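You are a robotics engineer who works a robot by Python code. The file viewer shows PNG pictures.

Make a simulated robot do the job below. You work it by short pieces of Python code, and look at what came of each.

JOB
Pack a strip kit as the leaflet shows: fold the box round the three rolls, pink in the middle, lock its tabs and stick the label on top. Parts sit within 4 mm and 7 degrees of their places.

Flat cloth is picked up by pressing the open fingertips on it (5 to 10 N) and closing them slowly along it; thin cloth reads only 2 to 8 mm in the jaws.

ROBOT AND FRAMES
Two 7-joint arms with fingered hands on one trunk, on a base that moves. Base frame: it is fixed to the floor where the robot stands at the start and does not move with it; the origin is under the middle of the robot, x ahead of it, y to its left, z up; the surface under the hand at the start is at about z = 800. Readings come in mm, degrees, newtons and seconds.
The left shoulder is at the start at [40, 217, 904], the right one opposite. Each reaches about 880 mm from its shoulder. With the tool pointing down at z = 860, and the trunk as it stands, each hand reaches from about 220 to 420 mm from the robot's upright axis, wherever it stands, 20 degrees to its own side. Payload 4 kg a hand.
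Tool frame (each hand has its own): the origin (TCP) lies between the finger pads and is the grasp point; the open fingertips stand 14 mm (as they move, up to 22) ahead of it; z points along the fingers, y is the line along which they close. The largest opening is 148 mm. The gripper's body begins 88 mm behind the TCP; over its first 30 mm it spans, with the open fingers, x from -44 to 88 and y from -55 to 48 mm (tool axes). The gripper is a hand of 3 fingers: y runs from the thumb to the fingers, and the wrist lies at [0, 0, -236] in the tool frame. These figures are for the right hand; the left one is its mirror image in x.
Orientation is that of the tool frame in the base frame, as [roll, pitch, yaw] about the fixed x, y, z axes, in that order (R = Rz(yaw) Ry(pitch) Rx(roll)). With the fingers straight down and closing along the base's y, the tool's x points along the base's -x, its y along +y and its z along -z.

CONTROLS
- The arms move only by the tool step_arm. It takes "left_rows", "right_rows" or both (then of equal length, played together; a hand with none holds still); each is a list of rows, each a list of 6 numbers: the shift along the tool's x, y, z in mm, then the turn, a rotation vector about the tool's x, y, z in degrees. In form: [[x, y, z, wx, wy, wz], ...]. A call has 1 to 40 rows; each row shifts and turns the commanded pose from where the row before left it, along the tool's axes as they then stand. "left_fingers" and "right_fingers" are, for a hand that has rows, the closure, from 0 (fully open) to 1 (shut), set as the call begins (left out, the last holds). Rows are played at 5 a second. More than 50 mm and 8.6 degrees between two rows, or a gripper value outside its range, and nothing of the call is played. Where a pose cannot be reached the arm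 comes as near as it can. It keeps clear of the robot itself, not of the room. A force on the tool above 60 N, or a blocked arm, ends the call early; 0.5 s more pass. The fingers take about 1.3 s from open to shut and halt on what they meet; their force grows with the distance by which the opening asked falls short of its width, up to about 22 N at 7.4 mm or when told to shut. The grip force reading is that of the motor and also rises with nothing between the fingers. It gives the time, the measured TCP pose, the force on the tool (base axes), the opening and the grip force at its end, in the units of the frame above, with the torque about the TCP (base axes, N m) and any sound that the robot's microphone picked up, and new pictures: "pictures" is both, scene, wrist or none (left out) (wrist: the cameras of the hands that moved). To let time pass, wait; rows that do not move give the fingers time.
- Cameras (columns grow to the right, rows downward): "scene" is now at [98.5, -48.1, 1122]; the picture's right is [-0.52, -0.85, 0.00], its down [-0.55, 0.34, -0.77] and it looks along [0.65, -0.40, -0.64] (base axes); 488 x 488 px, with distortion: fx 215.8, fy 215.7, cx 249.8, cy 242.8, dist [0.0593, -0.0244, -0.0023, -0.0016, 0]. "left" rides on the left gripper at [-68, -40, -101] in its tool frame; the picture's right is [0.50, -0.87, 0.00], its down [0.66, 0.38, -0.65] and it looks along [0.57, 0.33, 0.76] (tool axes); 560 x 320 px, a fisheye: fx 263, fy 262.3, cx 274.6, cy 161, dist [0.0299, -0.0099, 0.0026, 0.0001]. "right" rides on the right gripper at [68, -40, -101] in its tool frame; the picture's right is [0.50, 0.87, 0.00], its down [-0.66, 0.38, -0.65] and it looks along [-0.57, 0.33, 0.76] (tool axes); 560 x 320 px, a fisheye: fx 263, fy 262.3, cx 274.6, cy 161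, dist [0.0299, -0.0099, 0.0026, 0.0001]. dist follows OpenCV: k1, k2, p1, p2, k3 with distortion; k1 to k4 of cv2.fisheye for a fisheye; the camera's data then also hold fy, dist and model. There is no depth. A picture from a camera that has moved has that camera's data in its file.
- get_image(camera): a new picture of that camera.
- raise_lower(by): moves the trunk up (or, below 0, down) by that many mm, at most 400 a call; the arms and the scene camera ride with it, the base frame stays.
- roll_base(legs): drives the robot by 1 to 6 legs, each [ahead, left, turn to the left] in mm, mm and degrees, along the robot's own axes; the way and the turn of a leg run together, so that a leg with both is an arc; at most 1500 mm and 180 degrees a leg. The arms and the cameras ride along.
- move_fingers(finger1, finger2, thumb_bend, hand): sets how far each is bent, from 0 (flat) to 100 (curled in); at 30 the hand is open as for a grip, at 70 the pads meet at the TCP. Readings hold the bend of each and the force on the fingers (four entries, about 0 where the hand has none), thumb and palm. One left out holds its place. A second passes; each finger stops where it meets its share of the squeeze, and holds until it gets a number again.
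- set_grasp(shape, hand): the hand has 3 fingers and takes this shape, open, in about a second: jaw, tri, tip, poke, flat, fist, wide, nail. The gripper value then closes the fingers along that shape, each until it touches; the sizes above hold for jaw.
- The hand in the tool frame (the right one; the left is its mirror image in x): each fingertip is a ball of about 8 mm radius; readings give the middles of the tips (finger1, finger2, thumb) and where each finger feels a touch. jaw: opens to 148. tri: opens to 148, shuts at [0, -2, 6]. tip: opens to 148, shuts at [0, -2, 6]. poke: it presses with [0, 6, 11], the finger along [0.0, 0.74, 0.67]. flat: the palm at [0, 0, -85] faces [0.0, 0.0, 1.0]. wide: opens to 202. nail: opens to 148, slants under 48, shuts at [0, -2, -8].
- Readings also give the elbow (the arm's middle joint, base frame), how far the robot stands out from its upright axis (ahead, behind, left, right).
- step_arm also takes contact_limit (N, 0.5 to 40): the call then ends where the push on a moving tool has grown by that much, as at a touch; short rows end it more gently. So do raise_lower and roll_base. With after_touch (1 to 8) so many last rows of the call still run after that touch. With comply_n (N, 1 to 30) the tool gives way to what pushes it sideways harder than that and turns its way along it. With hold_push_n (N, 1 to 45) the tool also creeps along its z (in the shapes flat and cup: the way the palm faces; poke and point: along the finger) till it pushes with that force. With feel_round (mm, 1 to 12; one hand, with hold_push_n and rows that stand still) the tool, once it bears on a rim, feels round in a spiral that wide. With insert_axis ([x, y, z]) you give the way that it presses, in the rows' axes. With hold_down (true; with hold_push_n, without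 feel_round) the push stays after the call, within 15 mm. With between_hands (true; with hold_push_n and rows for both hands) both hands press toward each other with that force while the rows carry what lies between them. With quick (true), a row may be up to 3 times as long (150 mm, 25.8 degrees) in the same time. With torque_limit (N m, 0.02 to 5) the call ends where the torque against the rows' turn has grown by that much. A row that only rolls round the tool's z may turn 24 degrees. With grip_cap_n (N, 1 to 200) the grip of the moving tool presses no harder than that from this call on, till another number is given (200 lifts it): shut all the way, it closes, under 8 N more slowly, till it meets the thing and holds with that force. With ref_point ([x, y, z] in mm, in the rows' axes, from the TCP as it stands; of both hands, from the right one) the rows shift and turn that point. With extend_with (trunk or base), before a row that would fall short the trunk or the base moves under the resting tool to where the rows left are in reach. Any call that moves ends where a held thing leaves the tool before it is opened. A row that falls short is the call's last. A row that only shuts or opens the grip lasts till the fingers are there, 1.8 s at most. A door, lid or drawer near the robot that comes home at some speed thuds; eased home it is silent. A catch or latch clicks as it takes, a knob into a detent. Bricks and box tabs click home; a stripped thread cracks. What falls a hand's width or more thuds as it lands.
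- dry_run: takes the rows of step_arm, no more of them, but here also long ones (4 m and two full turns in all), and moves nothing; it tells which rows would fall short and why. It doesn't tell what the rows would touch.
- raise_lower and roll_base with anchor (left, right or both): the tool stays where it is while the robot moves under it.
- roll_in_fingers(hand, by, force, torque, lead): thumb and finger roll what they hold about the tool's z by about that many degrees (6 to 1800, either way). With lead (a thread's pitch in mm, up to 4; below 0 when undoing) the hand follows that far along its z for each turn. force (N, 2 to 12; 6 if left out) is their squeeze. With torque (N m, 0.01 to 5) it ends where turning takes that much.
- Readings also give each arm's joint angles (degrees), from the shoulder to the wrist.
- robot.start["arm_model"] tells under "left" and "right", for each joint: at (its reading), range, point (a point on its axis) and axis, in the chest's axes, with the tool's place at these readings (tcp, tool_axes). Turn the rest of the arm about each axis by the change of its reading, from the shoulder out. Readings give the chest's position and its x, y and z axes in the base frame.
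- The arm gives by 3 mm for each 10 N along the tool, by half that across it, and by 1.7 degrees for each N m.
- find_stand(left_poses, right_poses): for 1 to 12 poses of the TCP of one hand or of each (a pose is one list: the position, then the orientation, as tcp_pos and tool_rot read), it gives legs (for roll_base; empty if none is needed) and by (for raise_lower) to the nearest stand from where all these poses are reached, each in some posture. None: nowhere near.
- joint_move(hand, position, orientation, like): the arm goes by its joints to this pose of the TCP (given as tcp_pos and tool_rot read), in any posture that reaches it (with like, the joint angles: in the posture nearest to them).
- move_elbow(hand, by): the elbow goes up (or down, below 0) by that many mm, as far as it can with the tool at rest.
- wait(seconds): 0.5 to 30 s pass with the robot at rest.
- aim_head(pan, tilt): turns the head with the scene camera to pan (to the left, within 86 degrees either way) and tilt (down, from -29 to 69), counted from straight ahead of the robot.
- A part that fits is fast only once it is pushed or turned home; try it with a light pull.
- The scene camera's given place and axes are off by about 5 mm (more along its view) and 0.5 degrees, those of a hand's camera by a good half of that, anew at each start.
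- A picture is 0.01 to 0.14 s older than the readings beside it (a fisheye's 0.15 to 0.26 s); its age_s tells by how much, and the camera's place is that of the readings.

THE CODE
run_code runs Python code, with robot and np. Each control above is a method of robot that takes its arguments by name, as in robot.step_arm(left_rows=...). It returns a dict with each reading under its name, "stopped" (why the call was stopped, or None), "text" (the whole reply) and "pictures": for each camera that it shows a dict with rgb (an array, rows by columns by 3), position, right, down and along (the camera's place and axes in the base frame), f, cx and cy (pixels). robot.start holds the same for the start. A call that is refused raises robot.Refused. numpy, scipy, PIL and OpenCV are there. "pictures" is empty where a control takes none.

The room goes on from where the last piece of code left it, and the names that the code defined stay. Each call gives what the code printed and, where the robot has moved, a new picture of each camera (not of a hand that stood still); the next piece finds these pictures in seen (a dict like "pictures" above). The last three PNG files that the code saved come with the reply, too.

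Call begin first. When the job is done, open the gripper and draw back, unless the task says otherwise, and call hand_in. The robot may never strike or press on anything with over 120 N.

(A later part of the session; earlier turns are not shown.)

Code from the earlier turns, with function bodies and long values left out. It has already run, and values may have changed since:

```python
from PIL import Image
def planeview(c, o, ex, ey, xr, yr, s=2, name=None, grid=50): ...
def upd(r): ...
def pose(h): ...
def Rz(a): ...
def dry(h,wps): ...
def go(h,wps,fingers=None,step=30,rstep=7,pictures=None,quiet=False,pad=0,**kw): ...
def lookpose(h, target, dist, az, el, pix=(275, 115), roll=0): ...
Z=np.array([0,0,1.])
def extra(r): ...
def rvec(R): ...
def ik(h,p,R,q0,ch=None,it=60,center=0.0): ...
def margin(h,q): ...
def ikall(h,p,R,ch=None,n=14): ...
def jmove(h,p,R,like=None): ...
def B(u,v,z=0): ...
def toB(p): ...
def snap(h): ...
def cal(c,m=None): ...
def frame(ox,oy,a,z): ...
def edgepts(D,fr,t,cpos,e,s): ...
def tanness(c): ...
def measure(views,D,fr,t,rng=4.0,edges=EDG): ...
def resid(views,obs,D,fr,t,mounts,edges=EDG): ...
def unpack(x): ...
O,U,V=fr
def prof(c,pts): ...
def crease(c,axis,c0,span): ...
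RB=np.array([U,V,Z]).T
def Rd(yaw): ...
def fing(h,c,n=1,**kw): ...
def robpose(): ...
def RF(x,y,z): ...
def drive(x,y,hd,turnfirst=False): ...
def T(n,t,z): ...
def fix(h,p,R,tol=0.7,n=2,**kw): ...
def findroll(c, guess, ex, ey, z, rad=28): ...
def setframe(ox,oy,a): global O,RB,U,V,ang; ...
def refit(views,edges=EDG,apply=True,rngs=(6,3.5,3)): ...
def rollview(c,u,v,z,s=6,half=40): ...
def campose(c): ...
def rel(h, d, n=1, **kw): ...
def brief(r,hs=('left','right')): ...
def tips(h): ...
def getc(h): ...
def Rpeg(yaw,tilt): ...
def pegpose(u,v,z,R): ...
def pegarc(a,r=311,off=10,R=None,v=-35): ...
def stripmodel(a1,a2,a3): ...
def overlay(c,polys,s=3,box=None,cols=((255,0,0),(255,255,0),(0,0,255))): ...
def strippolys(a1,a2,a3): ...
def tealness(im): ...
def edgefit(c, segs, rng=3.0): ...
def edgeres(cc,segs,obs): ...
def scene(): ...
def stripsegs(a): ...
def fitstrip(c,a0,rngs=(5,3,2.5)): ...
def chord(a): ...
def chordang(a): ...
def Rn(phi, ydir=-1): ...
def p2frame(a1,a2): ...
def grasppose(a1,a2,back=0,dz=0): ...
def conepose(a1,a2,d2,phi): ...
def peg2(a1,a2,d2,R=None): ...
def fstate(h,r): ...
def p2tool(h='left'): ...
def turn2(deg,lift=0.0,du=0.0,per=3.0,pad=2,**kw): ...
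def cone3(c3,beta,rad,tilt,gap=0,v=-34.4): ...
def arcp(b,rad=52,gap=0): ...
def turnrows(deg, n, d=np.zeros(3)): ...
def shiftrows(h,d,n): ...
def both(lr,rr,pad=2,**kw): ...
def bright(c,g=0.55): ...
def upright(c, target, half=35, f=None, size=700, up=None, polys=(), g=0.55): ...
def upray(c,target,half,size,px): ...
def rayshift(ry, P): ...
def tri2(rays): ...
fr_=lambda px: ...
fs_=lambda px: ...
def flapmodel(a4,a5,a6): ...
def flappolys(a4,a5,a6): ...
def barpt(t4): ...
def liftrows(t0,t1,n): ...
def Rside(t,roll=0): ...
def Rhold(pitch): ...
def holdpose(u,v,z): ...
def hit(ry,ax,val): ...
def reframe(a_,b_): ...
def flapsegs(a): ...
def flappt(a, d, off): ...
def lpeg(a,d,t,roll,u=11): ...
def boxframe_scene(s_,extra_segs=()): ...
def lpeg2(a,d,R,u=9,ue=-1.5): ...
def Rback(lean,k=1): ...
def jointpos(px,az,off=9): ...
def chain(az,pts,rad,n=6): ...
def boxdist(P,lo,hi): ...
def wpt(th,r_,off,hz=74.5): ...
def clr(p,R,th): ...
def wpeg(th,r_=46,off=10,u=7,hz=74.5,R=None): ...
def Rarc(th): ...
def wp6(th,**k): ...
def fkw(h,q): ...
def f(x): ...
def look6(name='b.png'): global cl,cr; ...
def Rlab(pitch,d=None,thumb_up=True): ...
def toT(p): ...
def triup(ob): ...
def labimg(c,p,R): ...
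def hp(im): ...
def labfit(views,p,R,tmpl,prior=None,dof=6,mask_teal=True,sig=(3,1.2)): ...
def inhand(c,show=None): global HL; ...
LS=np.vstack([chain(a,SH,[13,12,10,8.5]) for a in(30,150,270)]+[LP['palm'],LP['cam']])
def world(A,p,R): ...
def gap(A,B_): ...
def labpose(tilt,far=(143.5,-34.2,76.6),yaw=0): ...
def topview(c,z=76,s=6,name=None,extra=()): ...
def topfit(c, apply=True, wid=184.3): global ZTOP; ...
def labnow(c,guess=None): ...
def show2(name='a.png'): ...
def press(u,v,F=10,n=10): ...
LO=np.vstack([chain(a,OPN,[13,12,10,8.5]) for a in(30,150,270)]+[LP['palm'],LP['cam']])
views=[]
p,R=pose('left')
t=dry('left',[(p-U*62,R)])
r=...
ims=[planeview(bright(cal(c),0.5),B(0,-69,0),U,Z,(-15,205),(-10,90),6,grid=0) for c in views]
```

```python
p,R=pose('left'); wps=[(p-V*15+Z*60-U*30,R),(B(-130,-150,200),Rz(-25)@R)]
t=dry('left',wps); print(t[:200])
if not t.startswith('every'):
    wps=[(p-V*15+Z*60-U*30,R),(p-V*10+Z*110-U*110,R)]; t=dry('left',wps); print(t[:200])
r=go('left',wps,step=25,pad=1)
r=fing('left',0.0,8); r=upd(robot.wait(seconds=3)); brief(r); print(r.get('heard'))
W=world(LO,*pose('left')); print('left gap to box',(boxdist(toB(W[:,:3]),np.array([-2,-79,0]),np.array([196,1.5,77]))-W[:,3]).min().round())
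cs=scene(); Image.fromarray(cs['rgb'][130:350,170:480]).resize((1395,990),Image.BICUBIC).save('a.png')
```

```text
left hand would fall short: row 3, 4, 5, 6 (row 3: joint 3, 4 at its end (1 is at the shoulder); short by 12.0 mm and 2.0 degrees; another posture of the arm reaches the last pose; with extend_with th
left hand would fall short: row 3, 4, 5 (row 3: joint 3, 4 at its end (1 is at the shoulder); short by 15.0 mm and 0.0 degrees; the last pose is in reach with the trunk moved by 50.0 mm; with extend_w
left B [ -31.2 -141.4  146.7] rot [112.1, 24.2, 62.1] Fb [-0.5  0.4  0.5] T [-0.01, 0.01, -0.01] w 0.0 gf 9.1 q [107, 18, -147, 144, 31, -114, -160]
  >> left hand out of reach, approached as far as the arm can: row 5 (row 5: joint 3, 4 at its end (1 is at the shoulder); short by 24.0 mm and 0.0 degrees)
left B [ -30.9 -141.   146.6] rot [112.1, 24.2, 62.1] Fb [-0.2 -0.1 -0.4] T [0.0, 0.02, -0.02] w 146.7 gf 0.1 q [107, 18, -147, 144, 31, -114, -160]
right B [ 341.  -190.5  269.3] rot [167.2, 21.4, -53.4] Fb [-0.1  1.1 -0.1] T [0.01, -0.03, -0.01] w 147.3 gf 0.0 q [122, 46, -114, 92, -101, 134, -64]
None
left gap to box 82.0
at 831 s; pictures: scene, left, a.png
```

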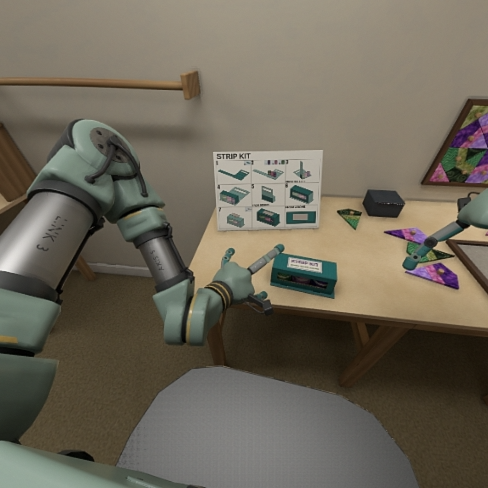

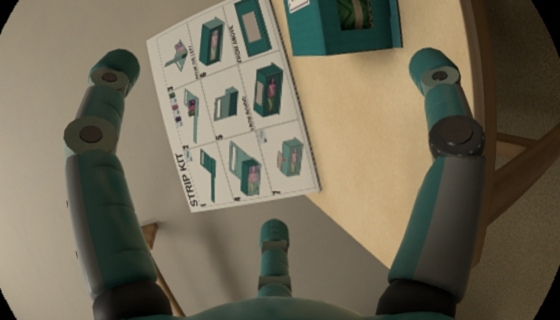

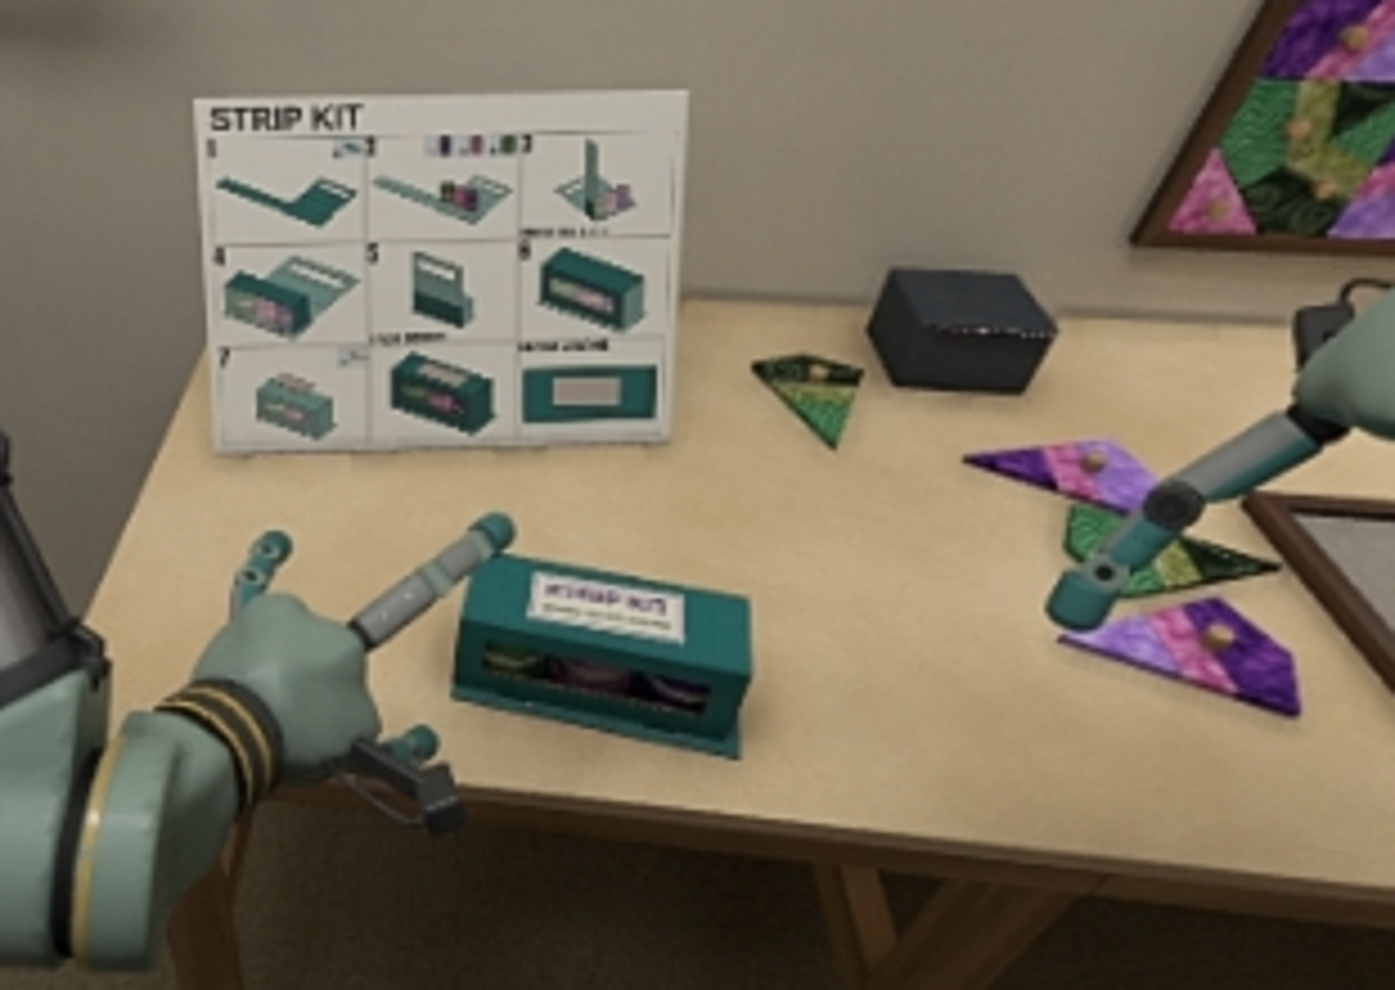

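```python
r=upd(robot.raise_lower(by=130)); brief(r); print(r['stopped'],r.get('heard'))
W=world(LO,*pose('left')); print('left gap to box',(boxdist(toB(W[:,:3]),np.array([-2,-79,0]),np.array([196,1.5,77]))-W[:,3]).min().round())
cs=scene(); Image.fromarray(upright(cs,(92,-34,40),170,size=1000,g=0.8)).save('a.png')
```

```text
left B [ -32.4 -140.2  276.9] rot [112.1, 24.2, 62.1] Fb [-0.3  0.5 -0.2] T [0.02, -0.01, -0.01] w 146.7 gf 0.0 q [106, 18, -146, 144, 31, -114, -161]
right B [ 340.3 -189.8  399.5] rot [167.2, 21.4, -53.4] Fb [ 0.1 -0.2  0. ] T [0.0, -0.01, -0.03] w 147.3 gf 0.0 q [122, 46, -114, 92, -101, 134, -63]
None None
left gap to box 149.0
at 833 s; pictures: scene, right, left, a.png
```

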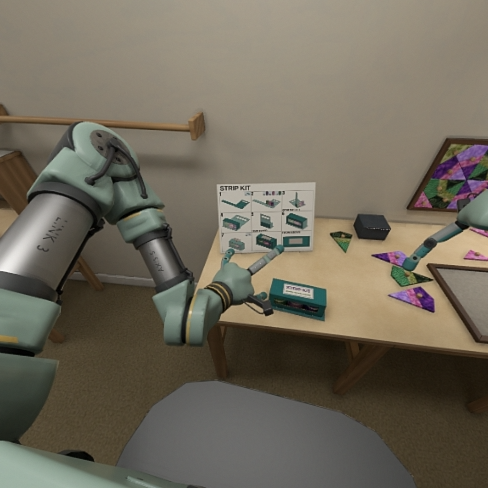

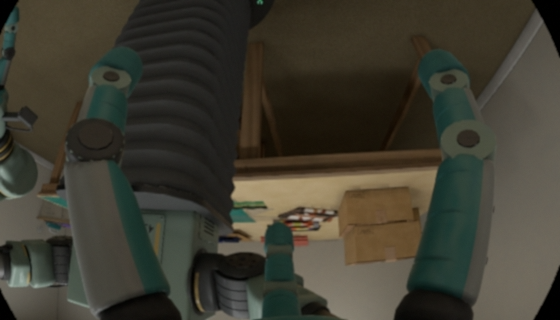

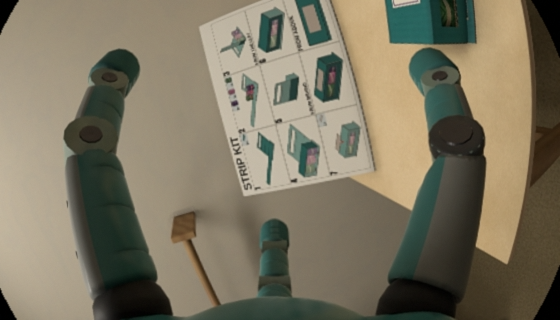

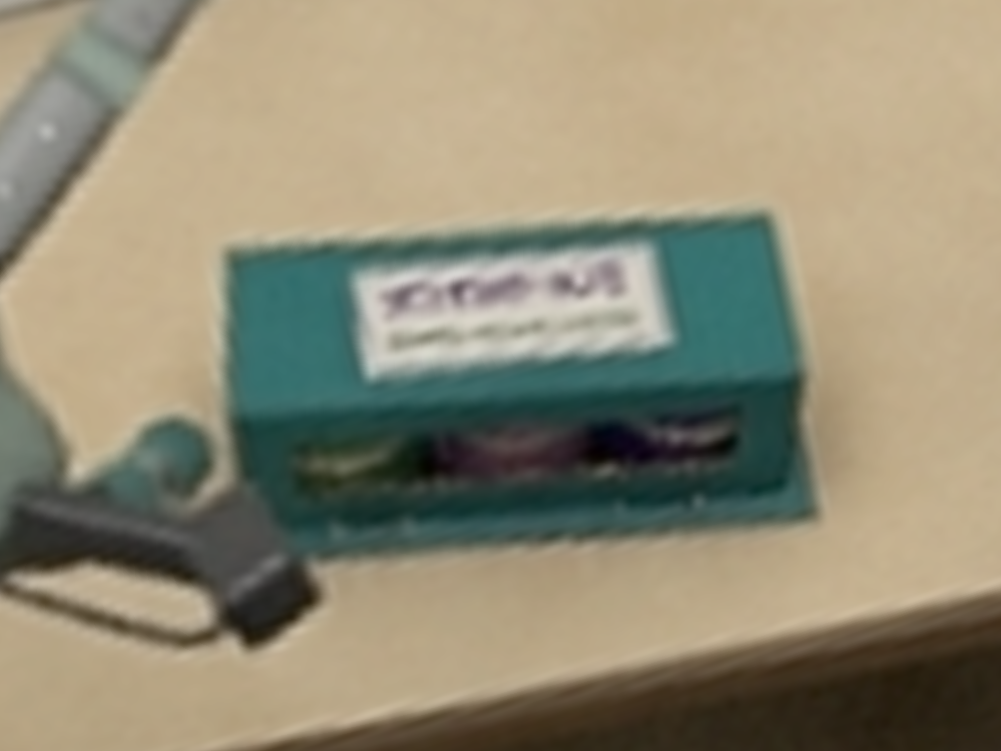

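Request:
hand_in()

```text
Handed in.
```

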